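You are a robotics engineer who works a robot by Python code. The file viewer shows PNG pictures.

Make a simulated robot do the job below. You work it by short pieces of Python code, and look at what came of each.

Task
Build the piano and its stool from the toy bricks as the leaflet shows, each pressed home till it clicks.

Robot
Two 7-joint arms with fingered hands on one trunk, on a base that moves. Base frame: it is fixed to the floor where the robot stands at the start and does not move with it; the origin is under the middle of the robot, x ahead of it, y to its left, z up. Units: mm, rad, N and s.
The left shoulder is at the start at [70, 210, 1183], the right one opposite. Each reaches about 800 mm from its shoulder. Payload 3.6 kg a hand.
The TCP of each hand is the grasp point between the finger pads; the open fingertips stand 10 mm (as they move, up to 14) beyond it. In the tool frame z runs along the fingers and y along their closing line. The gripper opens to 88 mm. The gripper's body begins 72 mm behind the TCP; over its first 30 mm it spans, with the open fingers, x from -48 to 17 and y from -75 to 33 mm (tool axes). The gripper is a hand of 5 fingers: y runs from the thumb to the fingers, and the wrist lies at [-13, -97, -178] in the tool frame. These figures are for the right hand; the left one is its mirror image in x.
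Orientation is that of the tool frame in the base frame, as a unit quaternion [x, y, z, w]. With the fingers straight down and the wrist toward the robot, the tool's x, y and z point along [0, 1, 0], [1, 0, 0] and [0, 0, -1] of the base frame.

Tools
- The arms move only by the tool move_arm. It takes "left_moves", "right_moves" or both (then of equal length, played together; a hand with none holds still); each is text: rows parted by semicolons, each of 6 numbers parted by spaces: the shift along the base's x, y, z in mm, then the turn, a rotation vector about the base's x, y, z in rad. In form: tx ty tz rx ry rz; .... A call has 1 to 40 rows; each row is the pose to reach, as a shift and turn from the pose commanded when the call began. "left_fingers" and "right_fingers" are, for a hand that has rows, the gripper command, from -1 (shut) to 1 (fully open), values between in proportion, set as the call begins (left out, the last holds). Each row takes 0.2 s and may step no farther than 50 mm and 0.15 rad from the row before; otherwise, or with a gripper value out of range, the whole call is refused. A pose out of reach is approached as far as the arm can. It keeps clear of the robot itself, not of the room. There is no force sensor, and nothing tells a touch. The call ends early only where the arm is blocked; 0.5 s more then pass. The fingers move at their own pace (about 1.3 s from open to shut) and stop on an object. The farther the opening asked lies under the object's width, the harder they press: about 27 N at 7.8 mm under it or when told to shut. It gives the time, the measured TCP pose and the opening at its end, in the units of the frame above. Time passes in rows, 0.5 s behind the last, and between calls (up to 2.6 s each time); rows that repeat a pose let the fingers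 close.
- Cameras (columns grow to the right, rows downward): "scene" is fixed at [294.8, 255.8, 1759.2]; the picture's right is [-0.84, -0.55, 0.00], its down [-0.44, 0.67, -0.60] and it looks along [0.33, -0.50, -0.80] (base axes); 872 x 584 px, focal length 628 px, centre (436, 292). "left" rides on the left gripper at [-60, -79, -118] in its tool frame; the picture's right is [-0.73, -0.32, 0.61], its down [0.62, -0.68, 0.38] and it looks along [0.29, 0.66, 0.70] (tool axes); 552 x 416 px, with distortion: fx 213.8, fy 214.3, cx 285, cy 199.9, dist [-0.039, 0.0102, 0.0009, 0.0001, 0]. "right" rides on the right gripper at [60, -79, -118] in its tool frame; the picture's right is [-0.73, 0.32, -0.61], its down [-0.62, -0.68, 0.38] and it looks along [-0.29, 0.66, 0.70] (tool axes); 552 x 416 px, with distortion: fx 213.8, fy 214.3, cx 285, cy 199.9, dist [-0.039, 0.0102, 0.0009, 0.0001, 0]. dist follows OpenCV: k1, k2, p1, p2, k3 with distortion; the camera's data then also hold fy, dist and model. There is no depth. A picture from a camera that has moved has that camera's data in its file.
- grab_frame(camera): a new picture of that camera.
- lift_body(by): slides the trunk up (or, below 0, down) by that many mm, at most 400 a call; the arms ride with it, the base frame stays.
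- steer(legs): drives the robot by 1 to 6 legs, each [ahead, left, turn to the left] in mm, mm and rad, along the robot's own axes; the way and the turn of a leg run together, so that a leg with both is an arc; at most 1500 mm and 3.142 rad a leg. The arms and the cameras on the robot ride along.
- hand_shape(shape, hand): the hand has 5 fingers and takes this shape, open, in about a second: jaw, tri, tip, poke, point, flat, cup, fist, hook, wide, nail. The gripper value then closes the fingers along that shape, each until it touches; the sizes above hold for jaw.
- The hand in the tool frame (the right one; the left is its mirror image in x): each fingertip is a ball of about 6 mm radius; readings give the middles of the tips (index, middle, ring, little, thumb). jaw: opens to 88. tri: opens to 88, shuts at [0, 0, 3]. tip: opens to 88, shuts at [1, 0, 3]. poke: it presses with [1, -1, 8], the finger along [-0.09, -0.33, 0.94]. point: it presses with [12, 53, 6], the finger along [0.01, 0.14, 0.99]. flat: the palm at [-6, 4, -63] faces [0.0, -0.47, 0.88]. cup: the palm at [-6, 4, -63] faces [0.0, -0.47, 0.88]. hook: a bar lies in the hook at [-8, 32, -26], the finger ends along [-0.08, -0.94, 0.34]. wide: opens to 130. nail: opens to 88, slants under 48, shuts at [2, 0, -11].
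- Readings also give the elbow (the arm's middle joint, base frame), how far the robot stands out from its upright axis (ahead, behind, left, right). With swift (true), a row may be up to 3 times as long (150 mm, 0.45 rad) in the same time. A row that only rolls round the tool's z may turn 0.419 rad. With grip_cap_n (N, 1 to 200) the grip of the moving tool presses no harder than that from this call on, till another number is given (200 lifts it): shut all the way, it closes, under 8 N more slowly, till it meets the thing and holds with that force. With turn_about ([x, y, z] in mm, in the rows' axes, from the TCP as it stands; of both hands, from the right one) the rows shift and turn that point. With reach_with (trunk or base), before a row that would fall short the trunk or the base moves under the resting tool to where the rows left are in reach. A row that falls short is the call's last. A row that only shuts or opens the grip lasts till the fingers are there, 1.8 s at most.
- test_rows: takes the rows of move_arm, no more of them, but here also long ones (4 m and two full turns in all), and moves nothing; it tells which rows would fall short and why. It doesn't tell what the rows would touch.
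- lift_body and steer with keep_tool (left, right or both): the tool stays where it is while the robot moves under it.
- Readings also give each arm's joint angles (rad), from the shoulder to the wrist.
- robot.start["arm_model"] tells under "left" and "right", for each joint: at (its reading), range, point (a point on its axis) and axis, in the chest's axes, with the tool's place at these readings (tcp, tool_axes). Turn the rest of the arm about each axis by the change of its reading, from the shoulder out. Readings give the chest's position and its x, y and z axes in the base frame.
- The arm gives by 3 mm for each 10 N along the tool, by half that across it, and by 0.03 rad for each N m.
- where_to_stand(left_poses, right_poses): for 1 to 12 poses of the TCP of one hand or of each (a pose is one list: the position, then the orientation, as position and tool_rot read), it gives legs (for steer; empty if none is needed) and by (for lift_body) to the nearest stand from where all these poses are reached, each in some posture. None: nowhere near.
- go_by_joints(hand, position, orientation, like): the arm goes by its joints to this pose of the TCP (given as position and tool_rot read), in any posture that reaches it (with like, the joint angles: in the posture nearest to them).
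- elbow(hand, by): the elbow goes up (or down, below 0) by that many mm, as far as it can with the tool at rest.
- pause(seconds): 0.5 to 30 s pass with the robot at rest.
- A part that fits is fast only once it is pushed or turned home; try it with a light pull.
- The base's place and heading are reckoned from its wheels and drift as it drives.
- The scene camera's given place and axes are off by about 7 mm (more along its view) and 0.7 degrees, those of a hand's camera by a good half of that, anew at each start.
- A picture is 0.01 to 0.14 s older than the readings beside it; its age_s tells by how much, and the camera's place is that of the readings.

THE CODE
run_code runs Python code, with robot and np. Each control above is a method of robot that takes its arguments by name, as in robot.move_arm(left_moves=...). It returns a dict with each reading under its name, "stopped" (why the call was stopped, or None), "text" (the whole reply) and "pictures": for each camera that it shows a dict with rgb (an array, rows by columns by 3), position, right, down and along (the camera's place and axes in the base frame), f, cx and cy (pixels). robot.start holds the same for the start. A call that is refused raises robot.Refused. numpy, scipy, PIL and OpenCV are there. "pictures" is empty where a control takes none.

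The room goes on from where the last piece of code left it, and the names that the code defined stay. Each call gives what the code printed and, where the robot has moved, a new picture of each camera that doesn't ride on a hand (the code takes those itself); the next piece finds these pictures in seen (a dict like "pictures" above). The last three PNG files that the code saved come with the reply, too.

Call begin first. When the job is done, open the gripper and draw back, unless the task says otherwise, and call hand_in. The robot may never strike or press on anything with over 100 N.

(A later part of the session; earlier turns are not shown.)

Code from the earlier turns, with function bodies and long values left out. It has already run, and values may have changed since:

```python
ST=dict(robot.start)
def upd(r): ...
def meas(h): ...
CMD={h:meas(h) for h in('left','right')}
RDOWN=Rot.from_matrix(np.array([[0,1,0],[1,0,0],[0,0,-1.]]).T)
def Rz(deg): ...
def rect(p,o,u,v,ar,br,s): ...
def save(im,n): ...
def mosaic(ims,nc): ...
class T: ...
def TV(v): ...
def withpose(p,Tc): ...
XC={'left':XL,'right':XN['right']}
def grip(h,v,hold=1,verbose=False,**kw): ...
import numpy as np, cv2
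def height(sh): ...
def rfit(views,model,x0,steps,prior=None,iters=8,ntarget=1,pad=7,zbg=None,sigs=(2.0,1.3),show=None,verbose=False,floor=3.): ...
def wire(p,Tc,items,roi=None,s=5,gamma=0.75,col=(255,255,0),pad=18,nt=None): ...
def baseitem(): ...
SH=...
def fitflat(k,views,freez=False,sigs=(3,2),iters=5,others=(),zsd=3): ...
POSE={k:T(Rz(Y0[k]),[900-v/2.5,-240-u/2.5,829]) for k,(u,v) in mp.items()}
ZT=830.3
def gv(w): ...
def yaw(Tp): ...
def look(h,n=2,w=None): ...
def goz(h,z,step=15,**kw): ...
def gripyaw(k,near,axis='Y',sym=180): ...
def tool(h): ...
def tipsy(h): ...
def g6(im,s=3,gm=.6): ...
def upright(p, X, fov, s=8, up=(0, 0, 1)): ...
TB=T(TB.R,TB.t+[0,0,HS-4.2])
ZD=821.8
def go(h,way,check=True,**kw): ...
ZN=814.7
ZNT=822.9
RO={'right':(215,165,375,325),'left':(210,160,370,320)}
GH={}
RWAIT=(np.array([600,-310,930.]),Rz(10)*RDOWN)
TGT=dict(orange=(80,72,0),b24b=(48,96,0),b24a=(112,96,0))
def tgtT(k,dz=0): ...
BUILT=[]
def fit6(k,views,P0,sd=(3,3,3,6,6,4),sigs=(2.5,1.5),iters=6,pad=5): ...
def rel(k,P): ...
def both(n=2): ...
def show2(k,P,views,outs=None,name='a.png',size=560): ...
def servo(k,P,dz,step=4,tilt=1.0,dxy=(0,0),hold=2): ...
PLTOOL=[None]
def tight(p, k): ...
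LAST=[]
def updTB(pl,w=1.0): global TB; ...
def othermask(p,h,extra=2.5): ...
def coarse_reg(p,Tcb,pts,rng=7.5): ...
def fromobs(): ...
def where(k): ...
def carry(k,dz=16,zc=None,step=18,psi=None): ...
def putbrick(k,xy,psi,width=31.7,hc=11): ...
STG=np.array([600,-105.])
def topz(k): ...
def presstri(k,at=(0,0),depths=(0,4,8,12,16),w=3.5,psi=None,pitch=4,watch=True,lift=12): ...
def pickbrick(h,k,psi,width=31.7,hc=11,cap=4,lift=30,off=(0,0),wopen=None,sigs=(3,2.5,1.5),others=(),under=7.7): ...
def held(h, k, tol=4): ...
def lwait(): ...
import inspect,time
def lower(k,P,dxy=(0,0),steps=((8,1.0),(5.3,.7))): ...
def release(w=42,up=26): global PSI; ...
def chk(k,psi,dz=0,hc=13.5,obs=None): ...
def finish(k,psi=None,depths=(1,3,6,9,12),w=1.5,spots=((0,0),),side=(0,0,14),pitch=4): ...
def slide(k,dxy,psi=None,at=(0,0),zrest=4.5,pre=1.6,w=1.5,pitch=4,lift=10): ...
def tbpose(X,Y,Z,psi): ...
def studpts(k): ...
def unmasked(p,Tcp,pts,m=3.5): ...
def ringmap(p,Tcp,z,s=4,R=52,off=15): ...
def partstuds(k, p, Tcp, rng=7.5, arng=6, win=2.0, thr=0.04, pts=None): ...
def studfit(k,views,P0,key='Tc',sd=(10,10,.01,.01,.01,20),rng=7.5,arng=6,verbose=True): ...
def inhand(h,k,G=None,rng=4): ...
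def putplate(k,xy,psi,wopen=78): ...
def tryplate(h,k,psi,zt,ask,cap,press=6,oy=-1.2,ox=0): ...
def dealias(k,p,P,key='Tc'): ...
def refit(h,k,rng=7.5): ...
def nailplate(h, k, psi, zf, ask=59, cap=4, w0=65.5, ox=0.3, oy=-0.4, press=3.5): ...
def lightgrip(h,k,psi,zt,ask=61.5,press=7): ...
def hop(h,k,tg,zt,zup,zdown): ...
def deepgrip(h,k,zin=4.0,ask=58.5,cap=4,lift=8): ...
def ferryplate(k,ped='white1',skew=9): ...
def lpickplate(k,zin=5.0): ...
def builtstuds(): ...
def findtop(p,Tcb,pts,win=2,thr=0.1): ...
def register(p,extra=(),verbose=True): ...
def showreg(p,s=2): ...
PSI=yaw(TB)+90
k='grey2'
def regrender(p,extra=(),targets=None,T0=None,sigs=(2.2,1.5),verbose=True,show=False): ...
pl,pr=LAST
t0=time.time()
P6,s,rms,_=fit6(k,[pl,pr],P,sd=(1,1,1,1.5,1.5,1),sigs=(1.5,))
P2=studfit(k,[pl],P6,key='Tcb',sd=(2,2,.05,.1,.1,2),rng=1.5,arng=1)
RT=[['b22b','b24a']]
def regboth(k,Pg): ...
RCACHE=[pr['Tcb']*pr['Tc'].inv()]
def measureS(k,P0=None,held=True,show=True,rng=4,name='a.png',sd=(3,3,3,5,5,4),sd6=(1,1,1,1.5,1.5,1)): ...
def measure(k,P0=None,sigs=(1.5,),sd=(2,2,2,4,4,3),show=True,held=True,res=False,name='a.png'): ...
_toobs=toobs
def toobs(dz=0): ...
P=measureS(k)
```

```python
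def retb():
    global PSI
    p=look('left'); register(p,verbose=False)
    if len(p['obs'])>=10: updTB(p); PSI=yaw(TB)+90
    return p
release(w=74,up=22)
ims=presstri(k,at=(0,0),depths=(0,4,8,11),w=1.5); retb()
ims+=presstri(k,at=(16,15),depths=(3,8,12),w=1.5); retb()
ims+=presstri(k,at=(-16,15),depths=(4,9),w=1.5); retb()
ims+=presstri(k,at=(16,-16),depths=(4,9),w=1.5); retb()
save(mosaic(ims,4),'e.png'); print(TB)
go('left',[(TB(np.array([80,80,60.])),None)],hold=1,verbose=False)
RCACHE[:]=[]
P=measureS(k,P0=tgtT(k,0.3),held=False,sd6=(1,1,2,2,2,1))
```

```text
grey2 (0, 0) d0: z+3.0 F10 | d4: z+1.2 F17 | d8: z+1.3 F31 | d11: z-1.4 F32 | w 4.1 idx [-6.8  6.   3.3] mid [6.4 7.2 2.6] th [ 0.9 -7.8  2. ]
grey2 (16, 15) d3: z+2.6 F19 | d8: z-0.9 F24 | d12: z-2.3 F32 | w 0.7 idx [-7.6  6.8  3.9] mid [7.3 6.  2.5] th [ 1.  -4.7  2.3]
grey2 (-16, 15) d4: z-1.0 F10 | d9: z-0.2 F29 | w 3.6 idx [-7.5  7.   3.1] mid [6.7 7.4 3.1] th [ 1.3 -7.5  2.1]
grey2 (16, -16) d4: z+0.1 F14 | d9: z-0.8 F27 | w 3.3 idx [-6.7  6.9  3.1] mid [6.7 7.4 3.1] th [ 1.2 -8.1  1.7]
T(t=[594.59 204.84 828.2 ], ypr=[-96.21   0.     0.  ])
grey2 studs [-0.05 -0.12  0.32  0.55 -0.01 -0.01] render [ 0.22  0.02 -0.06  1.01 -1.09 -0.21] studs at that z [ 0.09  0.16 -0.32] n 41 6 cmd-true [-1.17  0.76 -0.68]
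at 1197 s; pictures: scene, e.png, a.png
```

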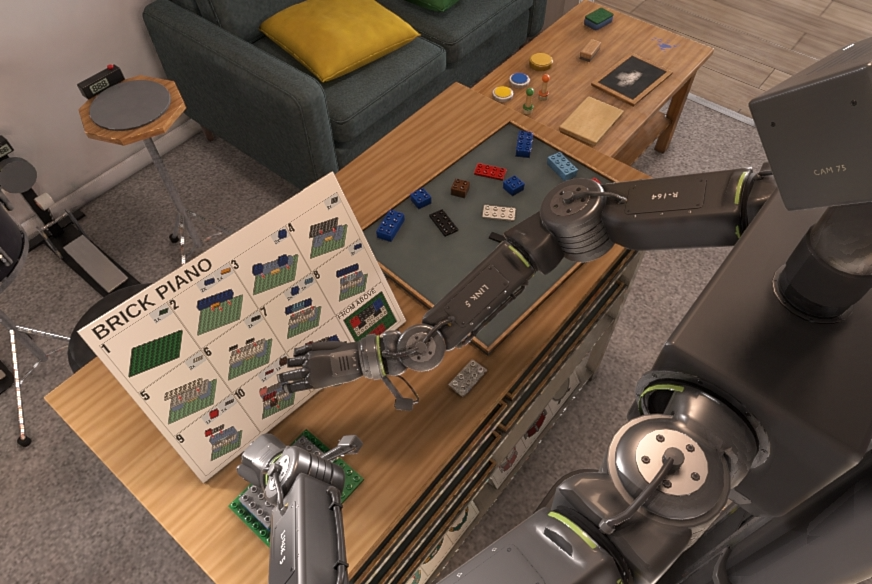

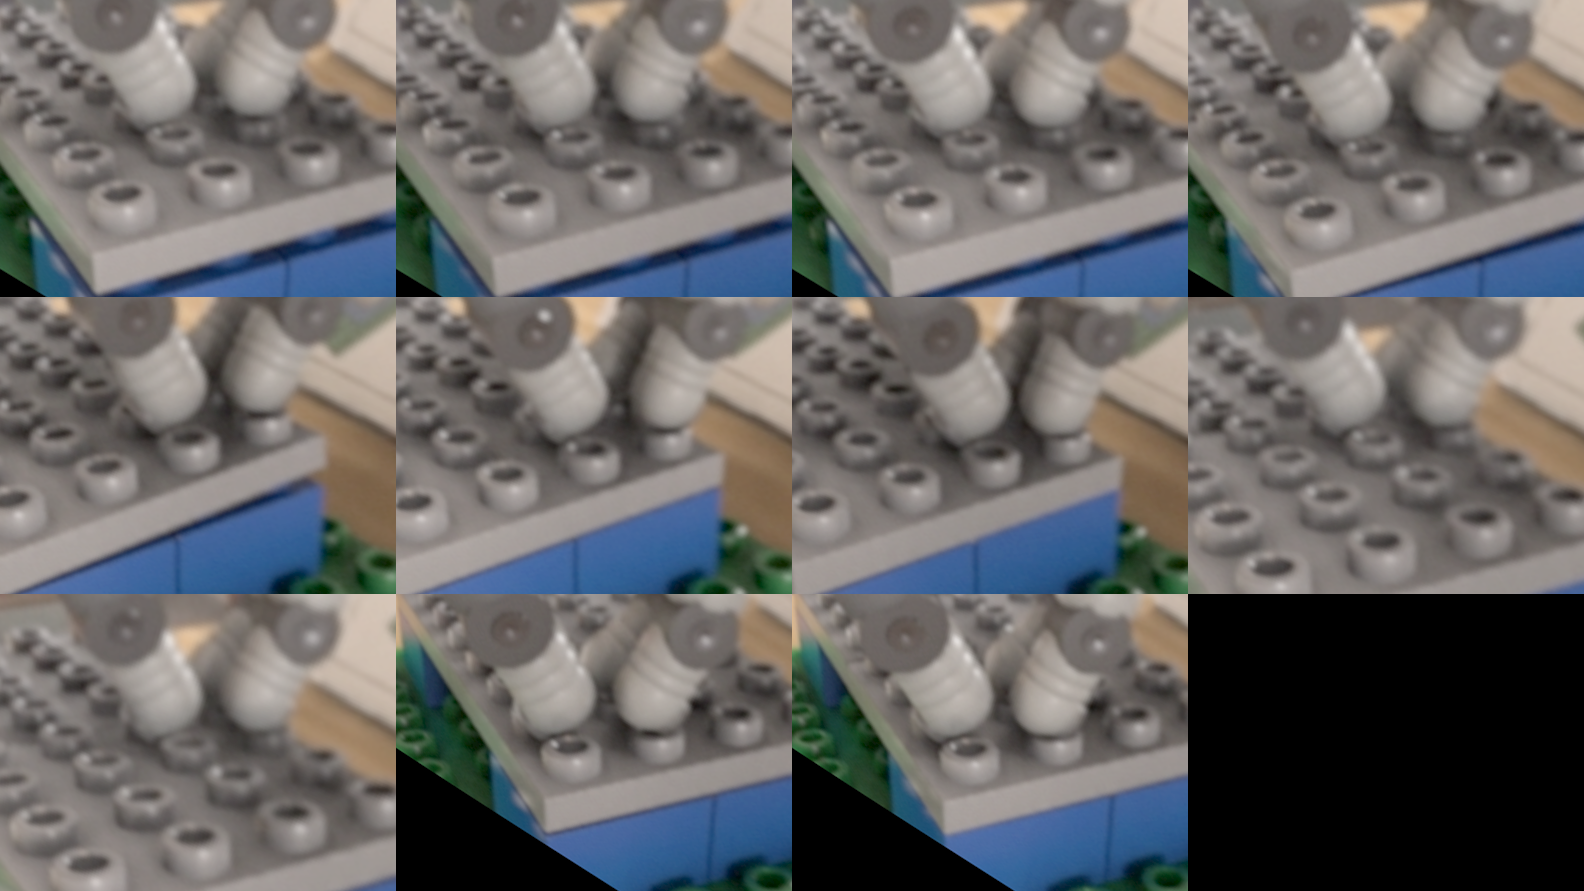

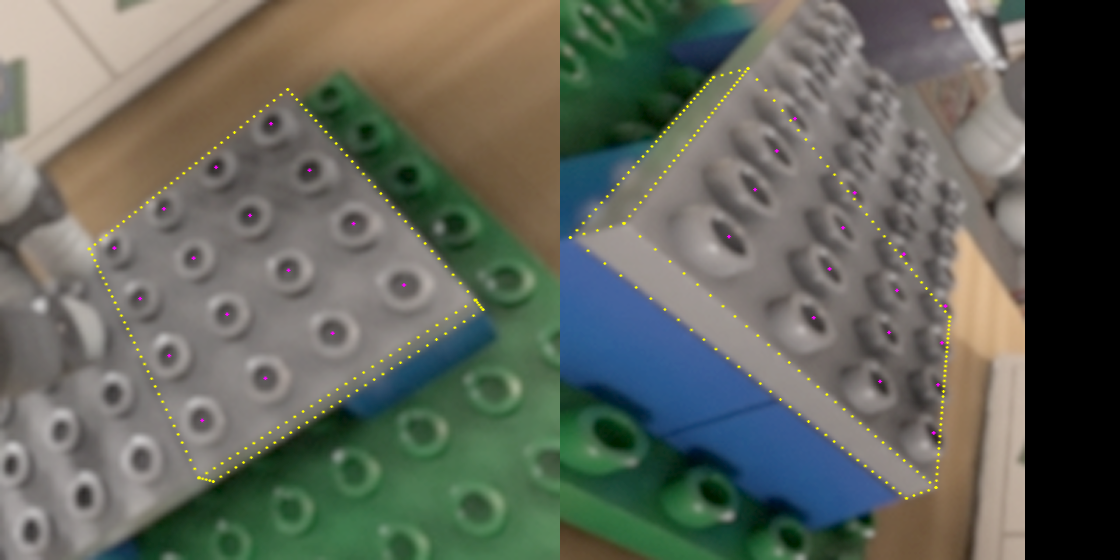

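```python
def seam(X,fov=40,s=9,n=3): return g6(upright(look('right',n),TB(np.array(X,float)),fov,s),1)
im0=seam((144,80,19))
presstri(k,at=(12,15),depths=(3,8,11),w=1.5,watch=False); retb()
im1=seam((144,80,19))
presstri(k,at=(1,2),depths=(3,8,12,14),w=1.5,watch=False); retb()
im2=seam((144,80,19))
save(mosaic([im0,im1,im2],2),'e.png')
go('left',[(TB(np.array([80,80,60.])),None)],hold=1,verbose=False)
RCACHE[:]=[]
P=measureS(k,P0=tgtT(k,0.3),held=False,sd6=(1,1,2,2,2,1),show=False)
```

```text
grey2 (12, 15) d3: z-0.3 F9 | d8: z-1.2 F23 | d11: z-1.2 F33 | w 0.4 idx [-7.3  7.9  2.6] mid [6.7 7.4 3.1] th [ 1.2 -6.2  2.5]
grey2 (1, 2) d3: z+0.6 F12 | d8: z-0.7 F24 | d12: z-0.8 F37 | d14: z-1.1 F43 | w 1.7 idx [-7.3  7.9  2.6] mid [7.2 8.7 2.7] th [ 1.4 -6.   2.4]
grey2 studs [-0.05 -0.09  0.04  0.02  0.37  0.07] render [ 0.23  0.06 -0.31  0.5  -0.62 -0.24] studs at that z [ 0.07  0.18 -0.23] n 42 7 cmd-true [-0.43 -0.65 -0.33]
at 1215 s; pictures: scene, e.png
```

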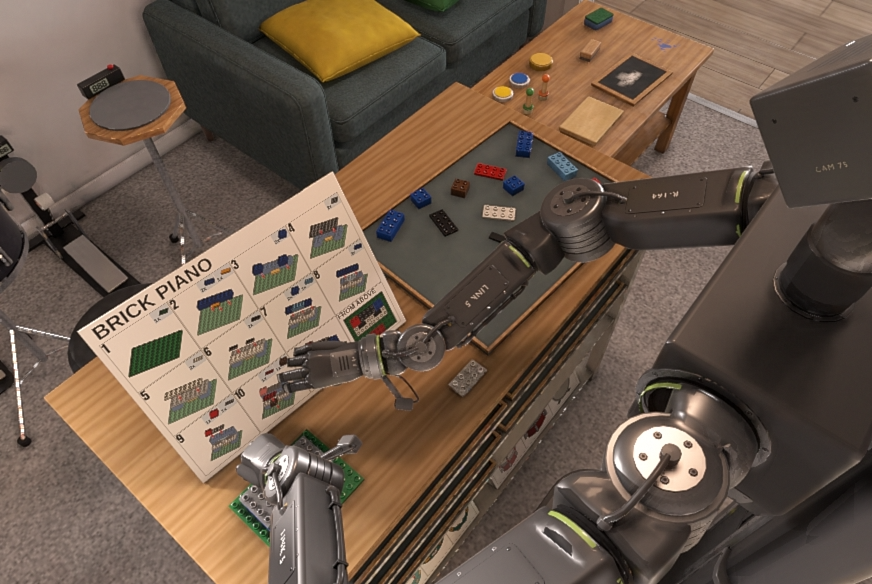

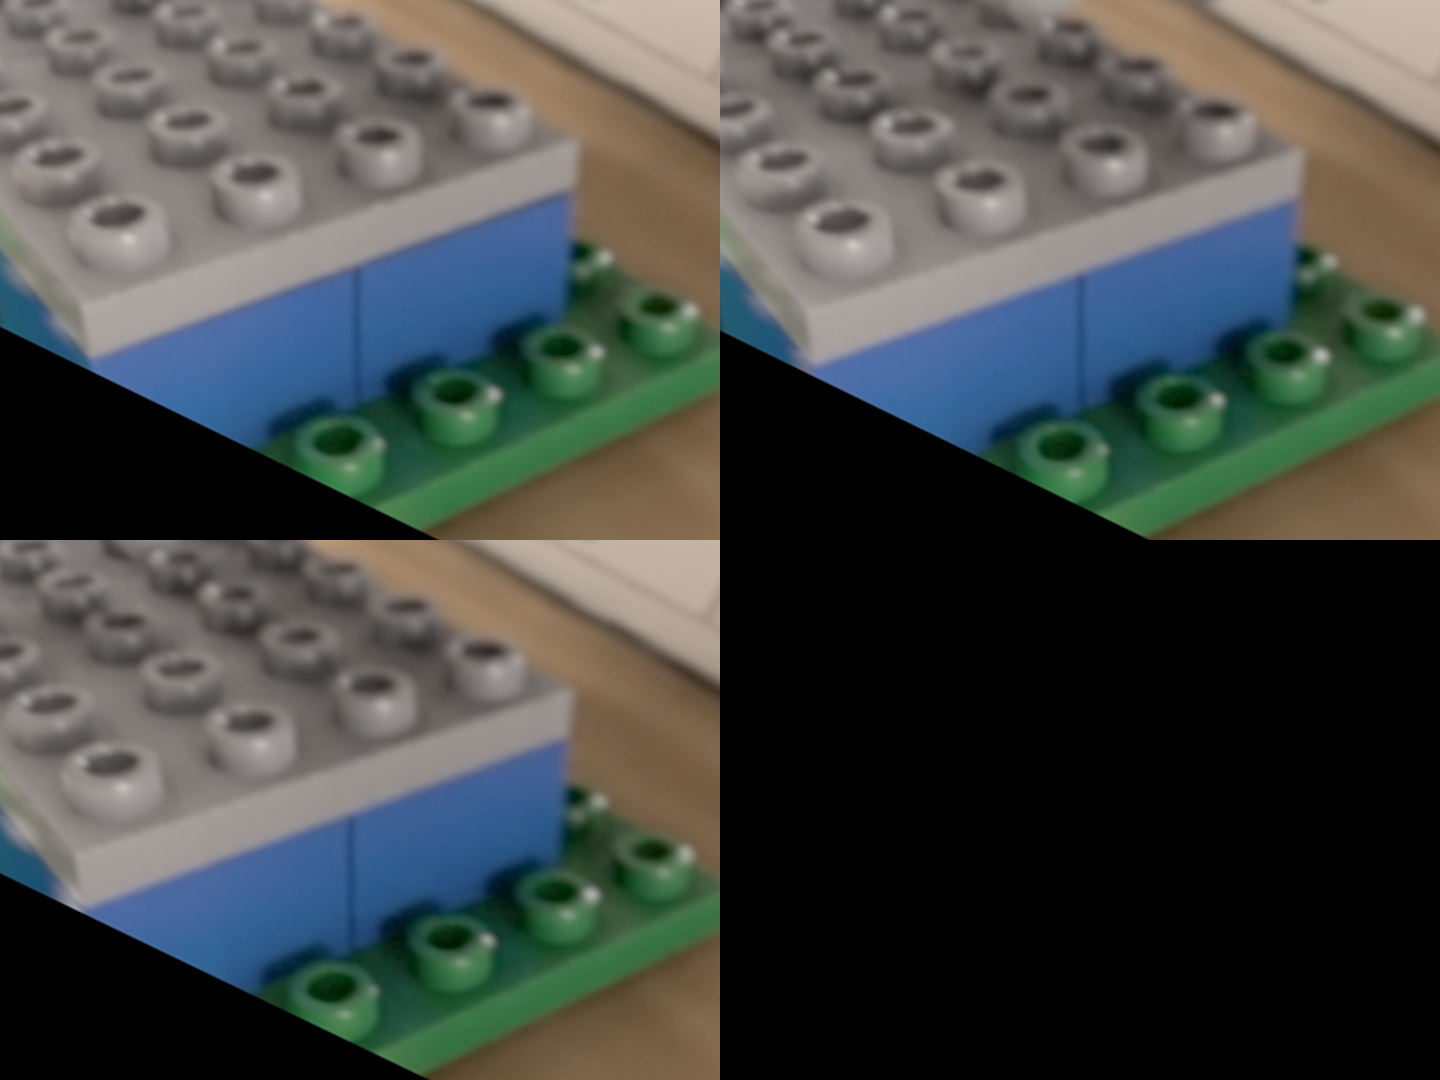

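```python
BUILT.append('grey2'); updTB(LAST[0]); PSI=yaw(TB)+90; print(TB)
lwait(); fromobs()
h='right'; k2='white2'; psi=gripyaw(k2,-60); print(psi)
go(h,[((640,-450,900),Rz(-25)*RDOWN),(np.r_[POSE[k2].t[:2],880],Rz(psi)*RDOWN)],step=35,hold=2,fingers=gv(42),verbose=False)
p=refit(h,k2); print(POSE[k2])
save(wire(p,p['Tc'],[(SH[o],POSE[o]) for o in(k2,'t1','b22d')],s=3,gamma=.7,pad=50),'e.png')
```

```text
T(t=[594.41 205.22 828.2 ], ypr=[-96.02   0.     0.  ])
-64.65649422154138
white2 studs [6] score [np.float32(0.4)] px 0.14 d [ 0. -0. -0. -0. -0.  0.]
T(t=[ 679.46 -537.4   830.3 ], ypr=[24.77  0.    0.  ])
at 1224 s; pictures: scene, e.png
```

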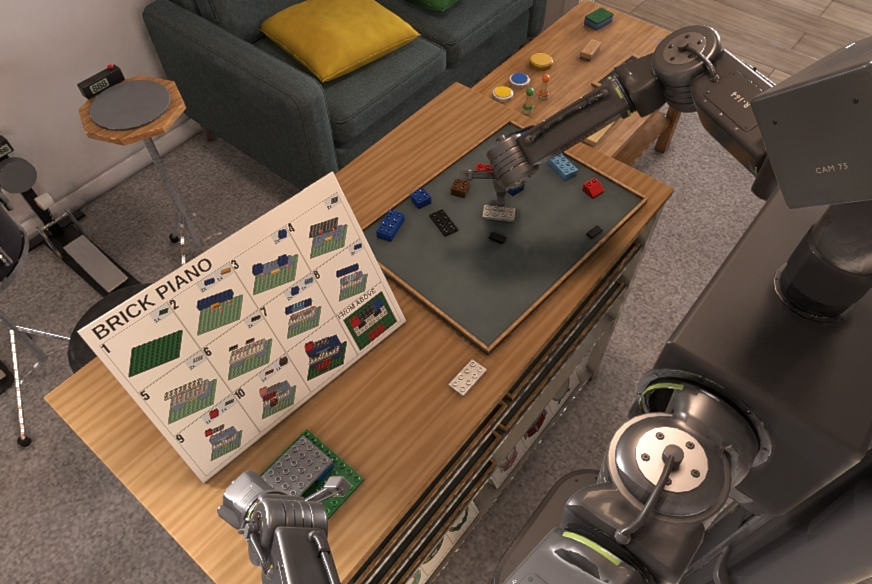

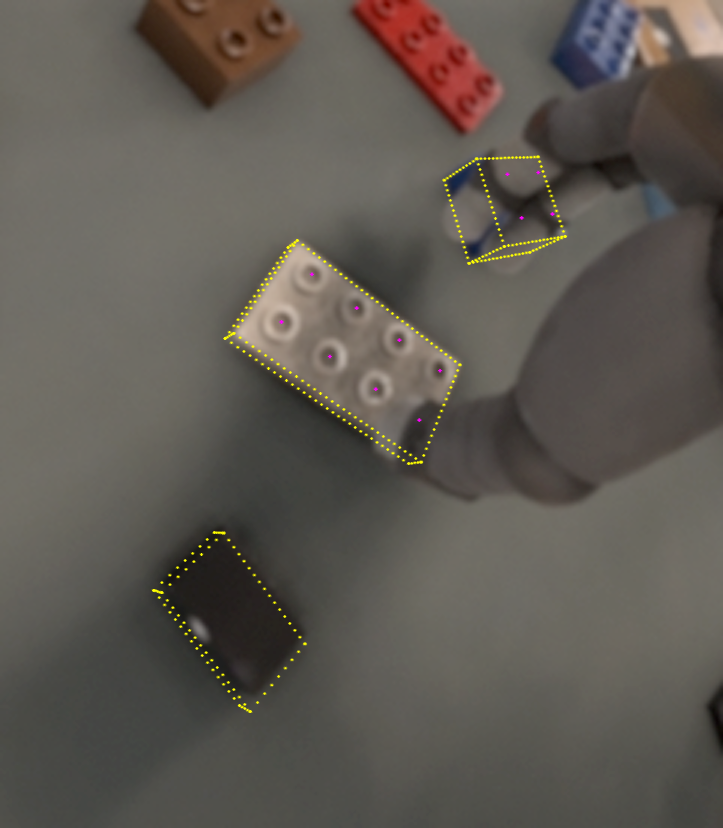

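```python
def picknail2(h,k,psi,z0,width=31.7,cap=2,under=3.7,wopen=40,lift=10,off=(0,0),axis='Y'):
    if ST[h+'_shape']!='nail': upd(robot.hand_shape(shape='nail',hand=h))
    grip(h,gv(wopen),hold=3,grip_cap_n=200)
    f=lambda:POSE[k].t[:2]+Rz(psi).apply([off[1],off[0],0])[:2]; zc=max(CMD[h][0][2],z0+40)
    go(h,[(np.r_[CMD[h][0][:2],zc],None),(np.r_[f(),zc],Rz(psi)*RDOWN),(np.r_[f(),z0+30],None)],step=25,hold=2,verbose=False)
    p=refit(h,k); psi=gripyaw(k,psi,axis)
    go(h,[(np.r_[f(),z0+16],Rz(psi)*RDOWN)],step=8,hold=1,verbose=False); p=refit(h,k,3); psi=gripyaw(k,psi,axis)
    ims=[wire(p,p['Tc'],[(SH[k],POSE[k])],roi=RO[h],s=3,gamma=.7)]
    go(h,[(np.r_[f(),z0+12],Rz(psi)*RDOWN),(np.r_[f(),z0-0.6],None)],step=4,hold=1); GH[h]=T(t=[0,0,-0.6])*tool(h).inv()*POSE[k]
    if meas(h)[0][2]-CMD[h][0][2]>3: goz(h,z0+30); raise RuntimeError('blocked')
    grip(h,gv(width-under),hold=4,grip_cap_n=cap); print(tipsy(h))
    goz(h,z0+lift,step=3,hold=1,verbose=False); print('expected',GH[h].t); G,p=inhand(h,k); ims.append(wire(p,p['Tc'],[(SH[k],tool(h)*G)],roi=RO[h],s=3,gamma=.7))
    ok=abs(G.t[2]-GH[h].t[2])<5; GH[h]=G; save(mosaic(ims,2),'e.png'); return ok
ok=picknail2(h,k2,gripyaw(k2,-60),ZNT,off=(-0.8,0))
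print(ok)
```

```text
white2 studs [6] score [np.float32(0.45)] px 0.11 d [ 0. -0.  0.  0. -0.  0.]
white2 studs [6] score [np.float32(0.41)] px 0.08 d [-0. -0. -0.  0. -0.  0.]
right at [ 678.1 -539.2  823.6] err [-0.06 -0.63  1.3 ] rot err [0.   0.   0.07] w 41.9 t 1231.1
w 30.3 idx [  0.9  18.6 -10.8] mid [ -7.6  -3.3 -42.9] th [  0.9 -21.8 -12.4]
expected [ 0.8  0.  -8.6]
t  in tool [ 0.25  0.42 -4.98] world T(t=[ 678.56 -538.84  837.88], ypr=[25.08 -0.28  2.9 ]) | w 28.3 idx [  0.7  18.2 -10.8] mid [ -7.   -3.2 -42. ] th [  0.9 -21.8 -10.3]
True
at 1234 s; pictures: scene, e.png
```

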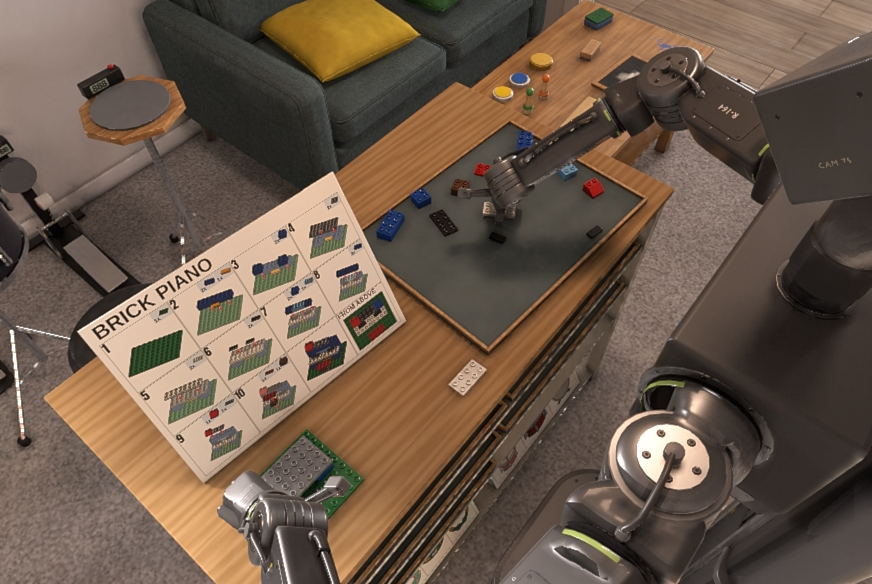

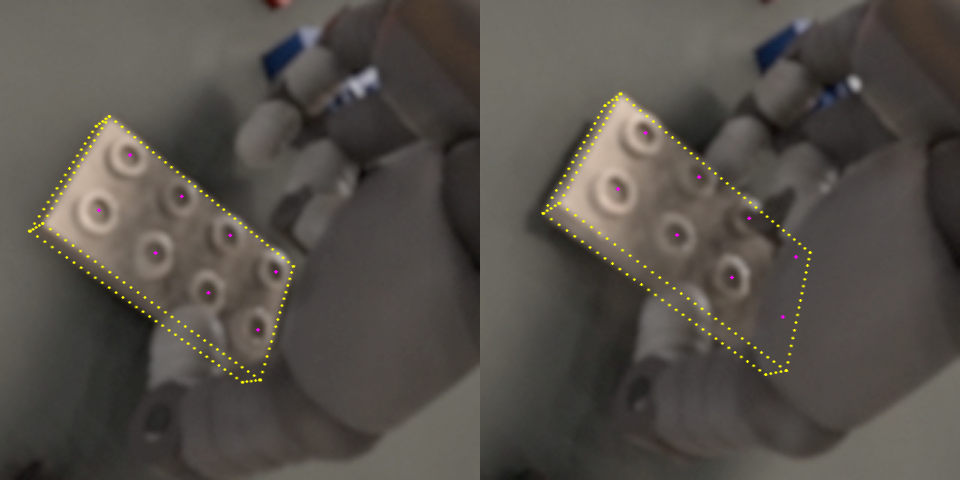

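```python
def ferrynail(k,xy,psi,wopen=42,via=(610,-330),studs=True):
    h='right'; G=GH[h]
    go(h,[(np.r_[CMD[h][0][:2],848],None)],step=8,verbose=False)
    go(h,[(np.r_[via,848],Rz(psi)*RDOWN),(np.r_[xy,848],None),(np.r_[xy,ZN+9],None)],step=18,astep=0.08,hold=1,verbose=False)
    if studs: G,p=inhand(h,k)
    goz(h,ZN+2,step=3,hold=1,verbose=False); Pn=tool(h)*G; POSE[k]=T(Rz(yaw(Pn)),np.r_[Pn.t[:2],ZD])
    grip(h,gv(wopen),hold=3); goz(h,ZN+40,step=8,hold=1,verbose=False)
    if studs: p=refit(h,k)
    else: p=look(h); fitflat(k,[p],sigs=(2.5,1.5))
    save(wire(p,p['Tc'],[(SH[k],POSE[k])],s=3,gamma=.7,pad=50),'a.png'); print(POSE[k])
    go('right',[(np.r_[CMD['right'][0][:2],900],None),RWAIT],step=30,verbose=False)
ferrynail(k2,STG,PSI)
```

```text
Traceback (most recent call last):
  File "code137", line 2, in inhand
    p=look(h); G=G or GH[h]; Pn=studfit(k,[p],tool(h)*G,sd=(5,5,8,8,8,5),rng=rng,verbose=False); Gn=tool(h).inv()*Pn
                                ~~~~~~~^^^^^^^^^^^^^^^^^^^^^^^^^^^^^^^^^^^^^^^^^^^^^^^^^^^^^^^^
  File "code135", line 38, in studfit
    s=least_squares(f,(P0.inv()*P).vec(),x_scale=np.minimum(sd,1)); s=least_squares(f,s.x,x_scale=np.minimum(sd,1)); P=P0*TV(s.x)
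  File "code135", line 37, in f
    r=res(P0*TV(v))/0.3; return np.r_[np.sign(r)*np.sqrt(2*np.log1p(r*r/2)),v/sd]
      ~~~^^^^^^^^^^
  File "code135", line 35, in res
    def res(Pn): return np.concatenate([(pj(p,(p[key].inv()*Pn)(np.array([o[0] for o in ob])))-np.array([o[1] for o in ob])).ravel() for p,ob in zip(views,obs) if ob])
                        ~~~~~~~~~~~~~~^^^^^^^^^^^^^^^^^^^^^^^^^^^^^^^^^^^^^^^^^^^^^^^^^^^^^^^^^^^^^^^^^^^^^^^^^^^^^^^^^^^^^^^^^^^^^^^^^^^^^^^^^^^^^^^^^^^^^^^^^^^^^^^^^
ValueError: need at least one array to concatenate
at 1241 s; pictures: scene
```

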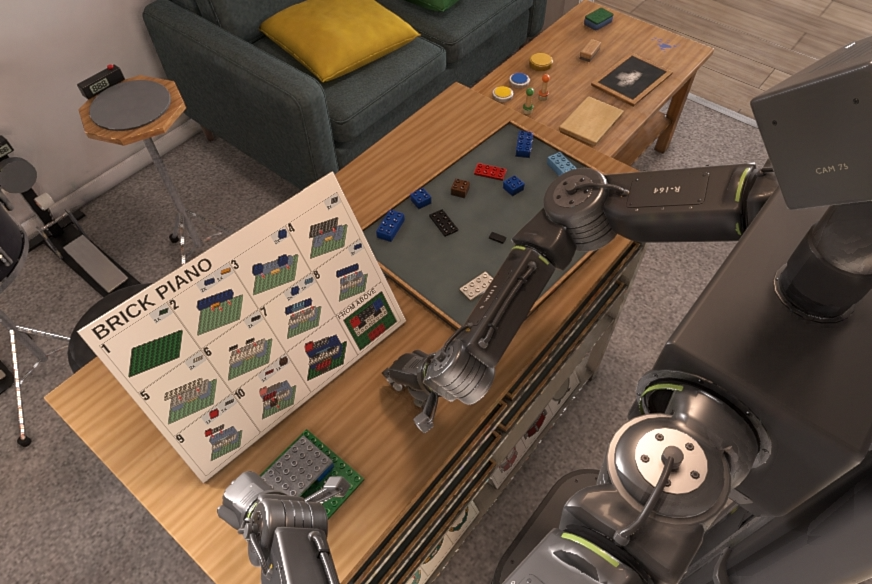

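```python
goz(h,870,step=15,verbose=False); upd(robot.hand_shape(shape='tri',hand=h))
go(h,[((600,-250,885),Rz(0)*RDOWN),((620,-375,878),Rz(0)*RDOWN)],step=30,hold=2,fingers=gv(50),verbose=False)
p=look(h)
im=rect(withpose(p,p['Tc']),np.array([620,-360,ZT+10.6]),np.array([0,-1.,0]),np.array([1.,0,0]),(-80,80),(-80,80),4); save(g6(im,1),'e.png')
```

```text
at 1246 s; pictures: scene, e.png
```

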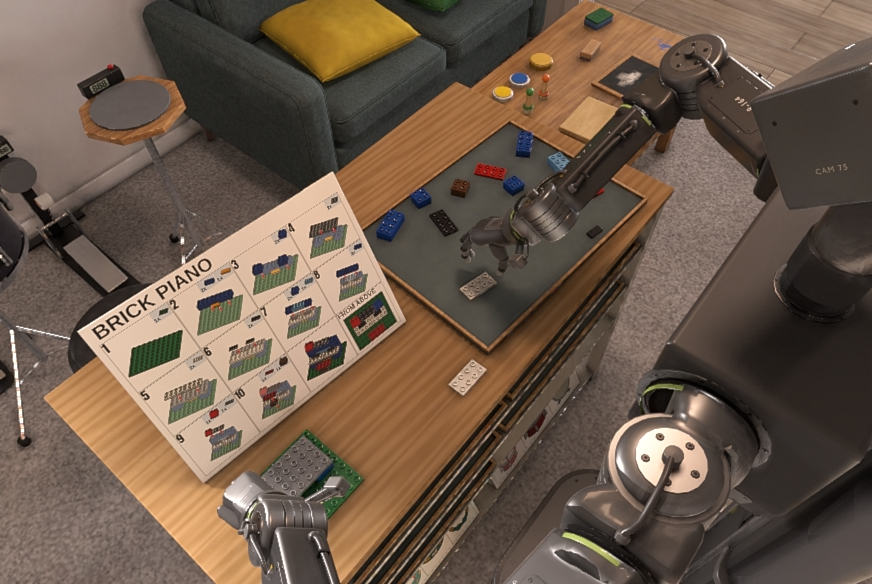

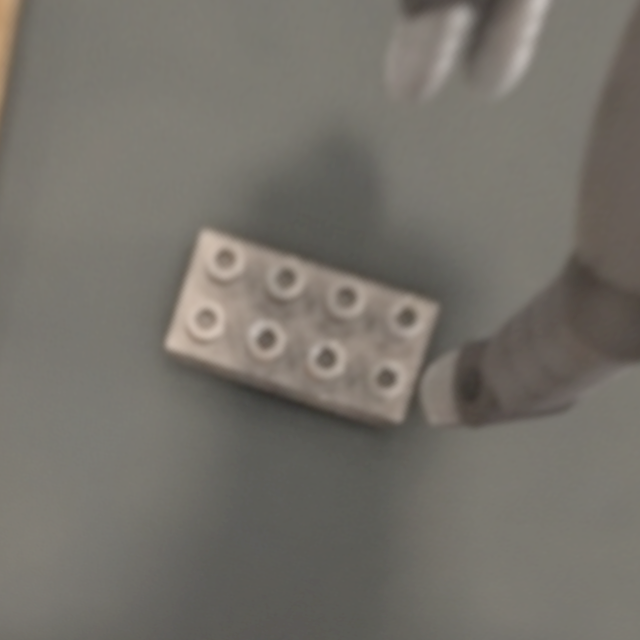

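```python
POSE[k2]=T(Rz(-107.5),[620.3,-356.5,ZT])
def lightgrip2(h,k,psi,zt,width=31.7,under=3.2,press=7,axis='Y'):
    go(h,[(np.r_[CMD[h][0][:2],max(CMD[h][0][2],zt+28)],None),(np.r_[POSE[k].t[:2],zt+28],Rz(psi)*RDOWN),(np.r_[POSE[k].t[:2],zt+20],None)],fingers=gv(width+16),hold=2,step=25,grip_cap_n=4,verbose=False)
    refit(h,k); psi=gripyaw(k,psi,axis); Q=Rz(psi)*RDOWN; xy=(POSE[k].t-Q.apply([0,-0.6,0]))[:2]
    go(h,[(np.r_[xy,zt+10],Q)],fingers=gv(width+7),hold=2,verbose=False)
    goz(h,zt,step=4,hold=1,verbose=False)
    if meas(h)[0][2]-zt>2.2: goz(h,zt+26); raise RuntimeError('blocked')
    grip(h,gv(width-under),hold=4); goz(h,zt-press,step=2.5,verbose=False); print(tipsy(h))
    GH[h]=T(Q,np.r_[xy,zt+0.8]).inv()*POSE[k]
def slideleg(h,xy,psi,zt):
    go(h,[(np.r_[CMD[h][0][:2],zt+2.2],None),(np.r_[xy,zt+2.2],Rz(psi)*RDOWN),(np.r_[xy,zt-1.3],None),(np.r_[xy,zt-6.3],None)],step=10,astep=0.08,verbose=False)
def checkslide(h,k,zt):
    goz(h,zt+1.7,step=4,hold=1,verbose=False); G,p=inhand(h,k); Pn=tool(h)*G; Pn,ch=dealias(k,p,Pn); POSE[k]=T(Rz(yaw(Pn)),np.r_[Pn.t[:2],POSE[k].t[2]])
    save(wire(p,p['Tc'],[(SH[k],Pn)],s=3,gamma=.7,pad=70),'e.png'); ok=not ch and abs(G.t[0])<3.5 and abs(G.t[1])<3
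    if ok: GH[h]=G
    return ok
lightgrip2(h,k2,-17.5,837.3)
slideleg(h,(635,-400),-50,837.3); slideleg(h,(645,-432),-84,837.3)
ok=checkslide(h,k2,837.3)
if ok:
    goz(h,830.3,step=3,verbose=False); hop(h,k2,POSE['t1'].t[:2],837.3,848,843.5)
    G,p=inhand(h,k2); save(wire(p,p['Tc'],[(SH[k2],tool(h)*G)],s=3,gamma=.7,pad=60),'a.png')
```

```text
white2 studs [6] score [np.float32(0.46)] px 0.1 d [ 0. -0. -0. -0.  0. -0.]
w 28.9 idx [ 7.5 20.6  3.1] mid [-6.4 20.3  2.8] th [  0.2 -20.5   2.2]
t  in tool [-1.11  0.01  8.  ] world T(t=[ 643.9  -432.13  831.  ], ypr=[-171.63    1.4    -0.16]) | w 28.7 idx [ 7.5 20.6  3.1] mid [-8.1 19.7  2.6] th [  0.3 -22.6   3.4]
Traceback (most recent call last):
  File "code137", line 2, in inhand
    p=look(h); G=G or GH[h]; Pn=studfit(k,[p],tool(h)*G,sd=(5,5,8,8,8,5),rng=rng,verbose=False); Gn=tool(h).inv()*Pn
                                ~~~~~~~^^^^^^^^^^^^^^^^^^^^^^^^^^^^^^^^^^^^^^^^^^^^^^^^^^^^^^^^
  File "code135", line 38, in studfit
    s=least_squares(f,(P0.inv()*P).vec(),x_scale=np.minimum(sd,1)); s=least_squares(f,s.x,x_scale=np.minimum(sd,1)); P=P0*TV(s.x)
  File "code135", line 37, in f
    r=res(P0*TV(v))/0.3; return np.r_[np.sign(r)*np.sqrt(2*np.log1p(r*r/2)),v/sd]
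      ~~~^^^^^^^^^^
  File "code135", line 35, in res
    def res(Pn): return np.concatenate([(pj(p,(p[key].inv()*Pn)(np.array([o[0] for o in ob])))-np.array([o[1] for o in ob])).ravel() for p,ob in zip(views,obs) if ob])
                        ~~~~~~~~~~~~~~^^^^^^^^^^^^^^^^^^^^^^^^^^^^^^^^^^^^^^^^^^^^^^^^^^^^^^^^^^^^^^^^^^^^^^^^^^^^^^^^^^^^^^^^^^^^^^^^^^^^^^^^^^^^^^^^^^^^^^^^^^^^^^^^^
ValueError: need at least one array to concatenate
at 1260 s; pictures: scene, e.png
```

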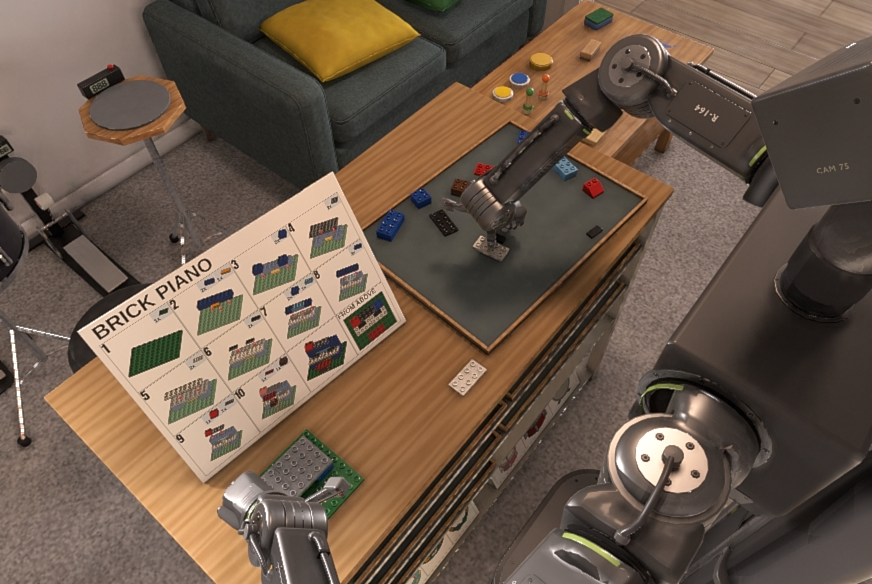

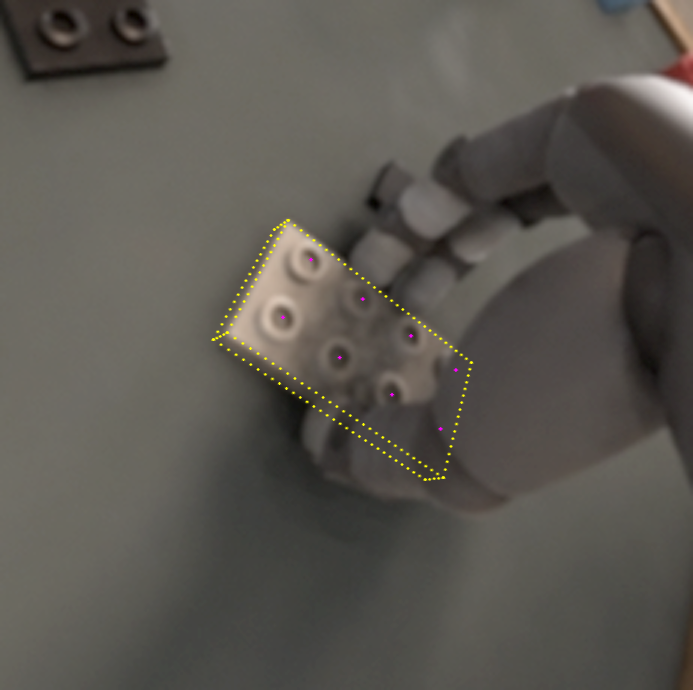

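```python
print(tipsy(h))
goz(h,866,step=10,fingers=gv(48),hold=2,verbose=False)
p=look(h)
im=rect(withpose(p,p['Tc']),np.array([645,-455,ZT+8]),np.array([0,-1.,0]),np.array([1.,0,0]),(-70,70),(-70,70),4); save(g6(im,1),'e.png')
POSE[k2]=T(Rz(-171.6),[643.9,-434,ZT]); p=refit(h,k2); print(POSE[k2]); fitflat('t1',[p],sigs=(2,1.2),others=[k2])
```

```text
w 30.6 idx [ 7.5 20.6  3.1] mid [-6.5 19.5  3.1] th [  0.1 -22.9   2.7]
alias! [(1.0799999237060547, 0, 16, 6), (0.5658663511276245, -16, 16, 7), (0.5571110248565674, 16, 16, 5)]
white2 studs [6] score [np.float32(0.55)] px 0.21 d [ 0.02 -0.02 -0.    0.    0.   -0.07]
T(t=[ 643.8  -448.17  830.3 ], ypr=[-177.9    0.     0. ])
t1 T(t=[ 648.03 -479.25  830.3 ], ypr=[4.86 0.   0.  ]) d [ 0.03 -0.98  0.18] sd [0.39 0.28 0.94] rms [2.2]
at 1262 s; pictures: scene, e.png
```

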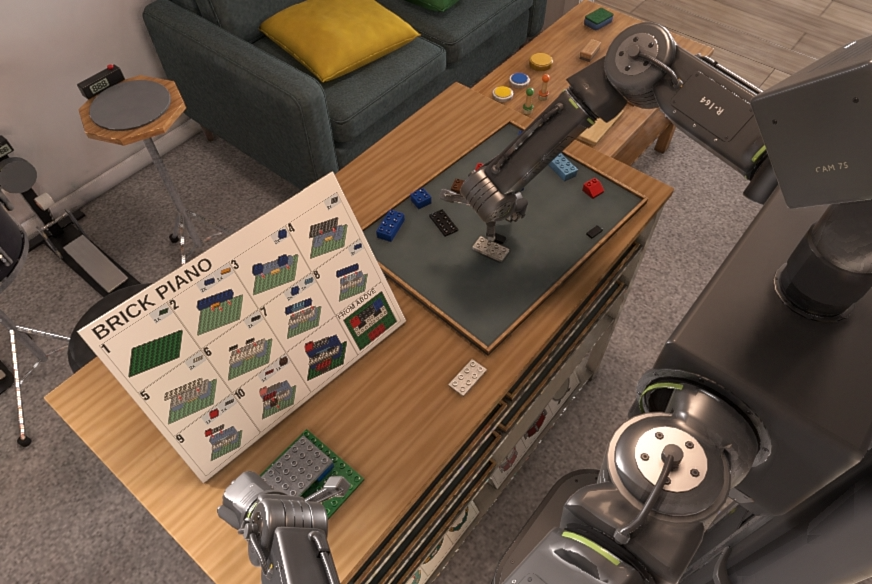

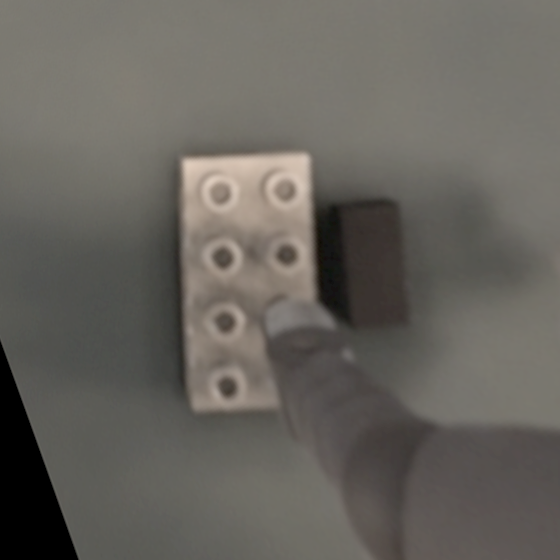

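```python
lightgrip2(h,k2,2,837.3,width=63.7,axis='X')
hop(h,k2,POSE['t1'].t[:2],837.3,848,843.5)
G,p=inhand(h,k2); save(wire(p,p['Tc'],[(SH[k2],tool(h)*G)],s=3,gamma=.7,pad=60),'a.png')
```

```text
white2 studs [8] score [np.float32(0.48)] px 0.12 d [-0.  0. -0. -0. -0.  0.]
w 58.9 idx [ 6.3 36.2  3.2] mid [-7.5 36.4  2.4] th [ -0.1 -37.7   1.3]
t  in tool [-1.01  1.96  8.71] world T(t=[ 650.63 -480.16  834.79], ypr=[-178.25    0.52    0.19]) | w 59.6 idx [ 6.3 36.2  3.2] mid [-7.  37.4  2.7] th [ -0.1 -37.7   1.3]
at 1272 s; pictures: scene, a.png
```

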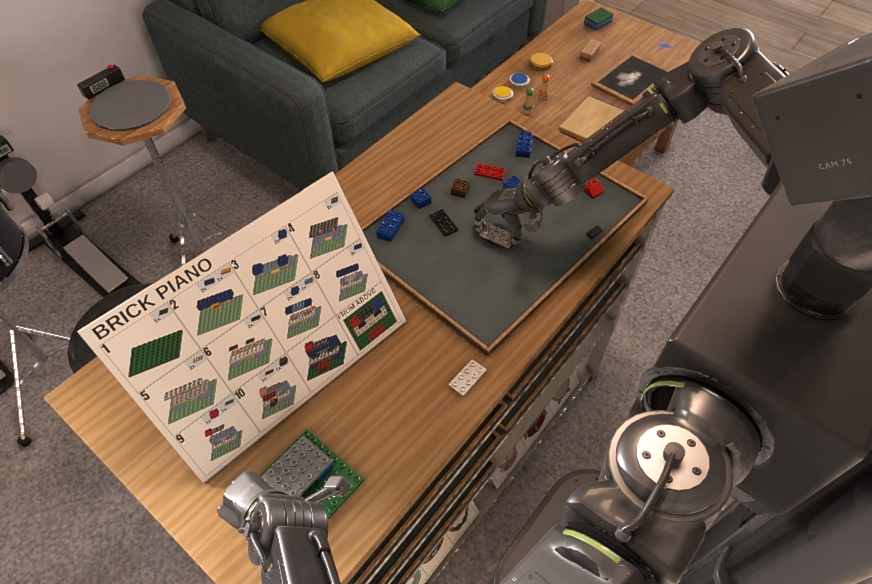

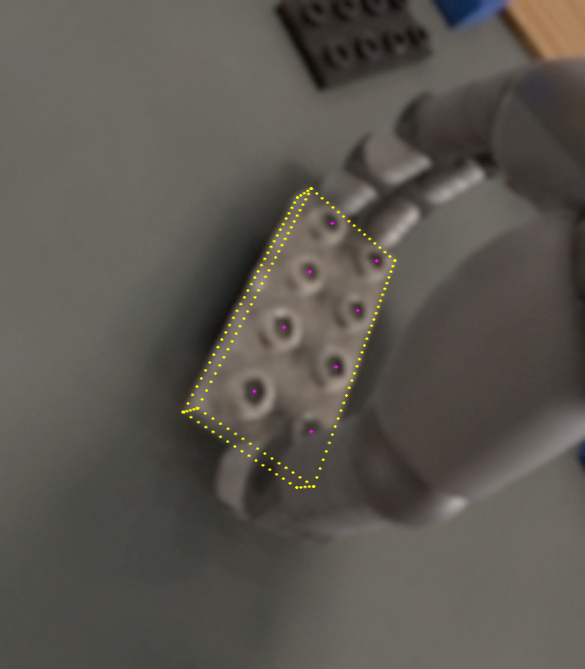

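```python
def regripdeep(h,k,psi,zb,width=31.7,zin=4.0,axis='Y',lift=6,under=5.2):
    POSE[k]=T(Rz(yaw(POSE[k])),np.r_[POSE[k].t[:2],zb]); z1=max(CMD[h][0][2],zb+28)
    go(h,[(np.r_[CMD[h][0][:2],z1],None)],step=8,verbose=False)
    go(h,[(np.r_[POSE[k].t[:2],z1],Rz(psi)*RDOWN),(np.r_[POSE[k].t[:2],zb+28],None)],fingers=gv(width+16),step=28,hold=2,grip_cap_n=4,verbose=False)
    refit(h,k); psi=gripyaw(k,psi,axis)
    go(h,[(np.r_[POSE[k].t[:2],zb+20],Rz(psi)*RDOWN)],fingers=gv(width+9),hold=2,verbose=False)
    p=deepgrip(h,k,zin=zin,ask=width-under,lift=lift)
    save(wire(p,p['Tc'],[(SH[k],tool(h)*GH[h])],s=3,gamma=.7,pad=60),'e.png')
    return abs(GH[h].t[2]-zin)<3
grip(h,gv(72),hold=3); Pn=tool(h)*G; POSE[k2]=T(Rz(yaw(Pn)),np.r_[POSE['t1'].t[:2],836.6])
ok=regripdeep(h,k2,-88,836.6); print(ok)
def ferryplate(k,ped='white1',skew=9,wopen=44,xy=None,psi=None):
    h='right'; psi=PSI+skew if psi is None else psi; Q=Rz(psi)*RDOWN
    if ped: xy=POSE[ped].t[:2]; zb=ZD+height(SH[ped])+(0 if SH[ped][3]=='tile' else 4.6)
    else: zb=ZD
    c=np.array(xy,float); xy=c-Q.apply(GH[h].t*[1,1,0])[:2]*0.5
    go(h,[(np.r_[CMD[h][0][:2],860],None)],step=8,verbose=False)
    go(h,[((610,-330,860),Q),(np.r_[xy,860],Q),(np.r_[xy,max(zb+10,835)],None)],step=14,astep=0.08,hold=1,verbose=False)
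    G,p=inhand(h,k)
    goz(h,max(zb+3.6,829.2),step=2.5,hold=1); grip(h,gv(wopen),hold=3); POSE[k]=T(Rz(yaw(tool(h)*G)),np.r_[c,zb])
    goz(h,zb+30,step=8,hold=1,verbose=False); p=refit(h,k); print(POSE[k])
    go('right',[(np.r_[CMD['right'][0][:2],900],None),RWAIT],step=30,verbose=False); return wire(p,p['Tc'],[(SH[k],POSE[k])],s=3,gamma=.7,pad=60)
if ok: save(ferryplate(k2,skew=8),'a.png')
```

```text
white2 studs [6] score [np.float32(0.46)] px 0.16 d [-0.  0. -0.  0.  0.  0.]
t  in tool [0.54 1.11 4.02] world T(t=[ 648.15 -482.22  842.58], ypr=[-177.83    0.64   -0.51]) | w 28.1 idx [ 6.7 20.   3.2] mid [-6.8 19.8  2.6] th [  1.2 -20.9   2.2]
True
t  in tool [ 1.13 -0.31  3.13] world T(t=[ 536.56 -188.6   839.67], ypr=[-88.1    0.    -1.67]) | w 27.9 idx [ 8.2 19.6  4.6] mid [-6.8 19.8  2.6] th [  0.7 -21.6   1.5]
right at [ 537.1 -190.6  836.7] err [ 0.18 -0.88  0.3 ] rot err [ 0.   0.  -0.2] w 25.6 t 1293.4
white2 studs [6] score [np.float32(0.47)] px 0.14 d [ 0. -0. -0. -0.  0. -0.]
T(t=[ 536.89 -189.46  832.8 ], ypr=[-87.64   0.     0.  ])
at 1298 s; pictures: scene, e.png, a.png
```

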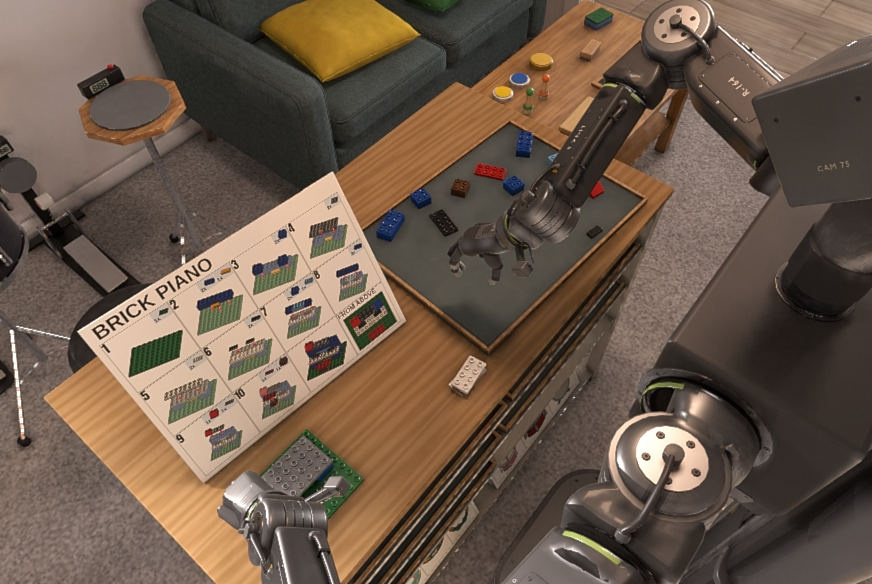

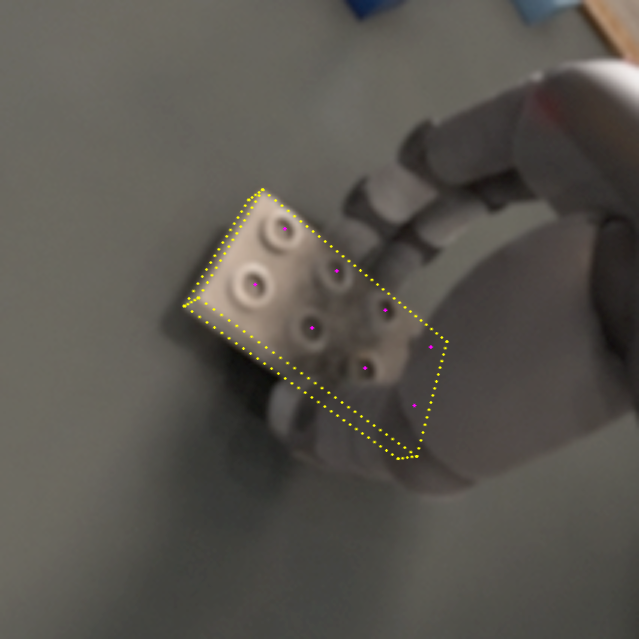

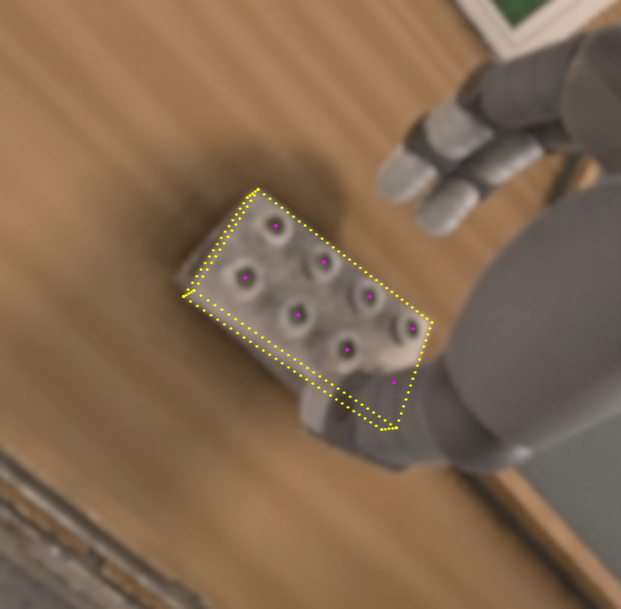

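```python
POSE['white1'],POSE['white2']=POSE['white2'],POSE['white1']
k='white1'
def lpick(k,zb,zin=5.5,width=31.7,axis='Y',near_=None,under=5.2):
    h='left'; psi=gripyaw(k,PSI if near_ is None else near_,axis)
    if ST['left_shape']!='tri': upd(robot.hand_shape(shape='tri',hand=h))
    go(h,[(np.r_[CMD[h][0][:2],max(900,CMD[h][0][2])],None),((600,-40,895),Rz(psi)*RDOWN),(np.r_[POSE[k].t[:2],880],None)],step=30,fingers=gv(width+16),grip_cap_n=4,verbose=False)
    return regripdeep(h,k,psi,zb,width=width,zin=zin,axis=axis,lift=10,under=under)
ok=lpick(k,832.8); assert ok
go('left',[(np.r_[CMD['left'][0][:2],885],None)],step=9,verbose=False)
carry(k,dz=13,psi=PSI,step=15); toobs(22)
P=measureS(k)
```

```text
white1 studs [6] score [np.float32(0.37)] px 0.07 d [-0. -0.  0.  0.  0.  0.]
t  in tool [0.34 0.53 5.86] world T(t=[ 537.01 -189.22  842.44], ypr=[-87.88  -0.32  -0.76]) | w 29.2 idx [-8.  19.5  3.1] mid [ 6.5 19.4  2.9] th [ -0.6 -21.5   2.1]
white1 studs [-1.36  0.02 13.29 -0.55  1.7   0.72] render [-1.7   0.47 13.    0.11  1.09  0.42] studs at that z [-1.29  0.33  0.39] n 45 23 cmd-true [ 1.18 -0.35 -0.06]
at 1324 s; pictures: scene, e.png, a.png
```

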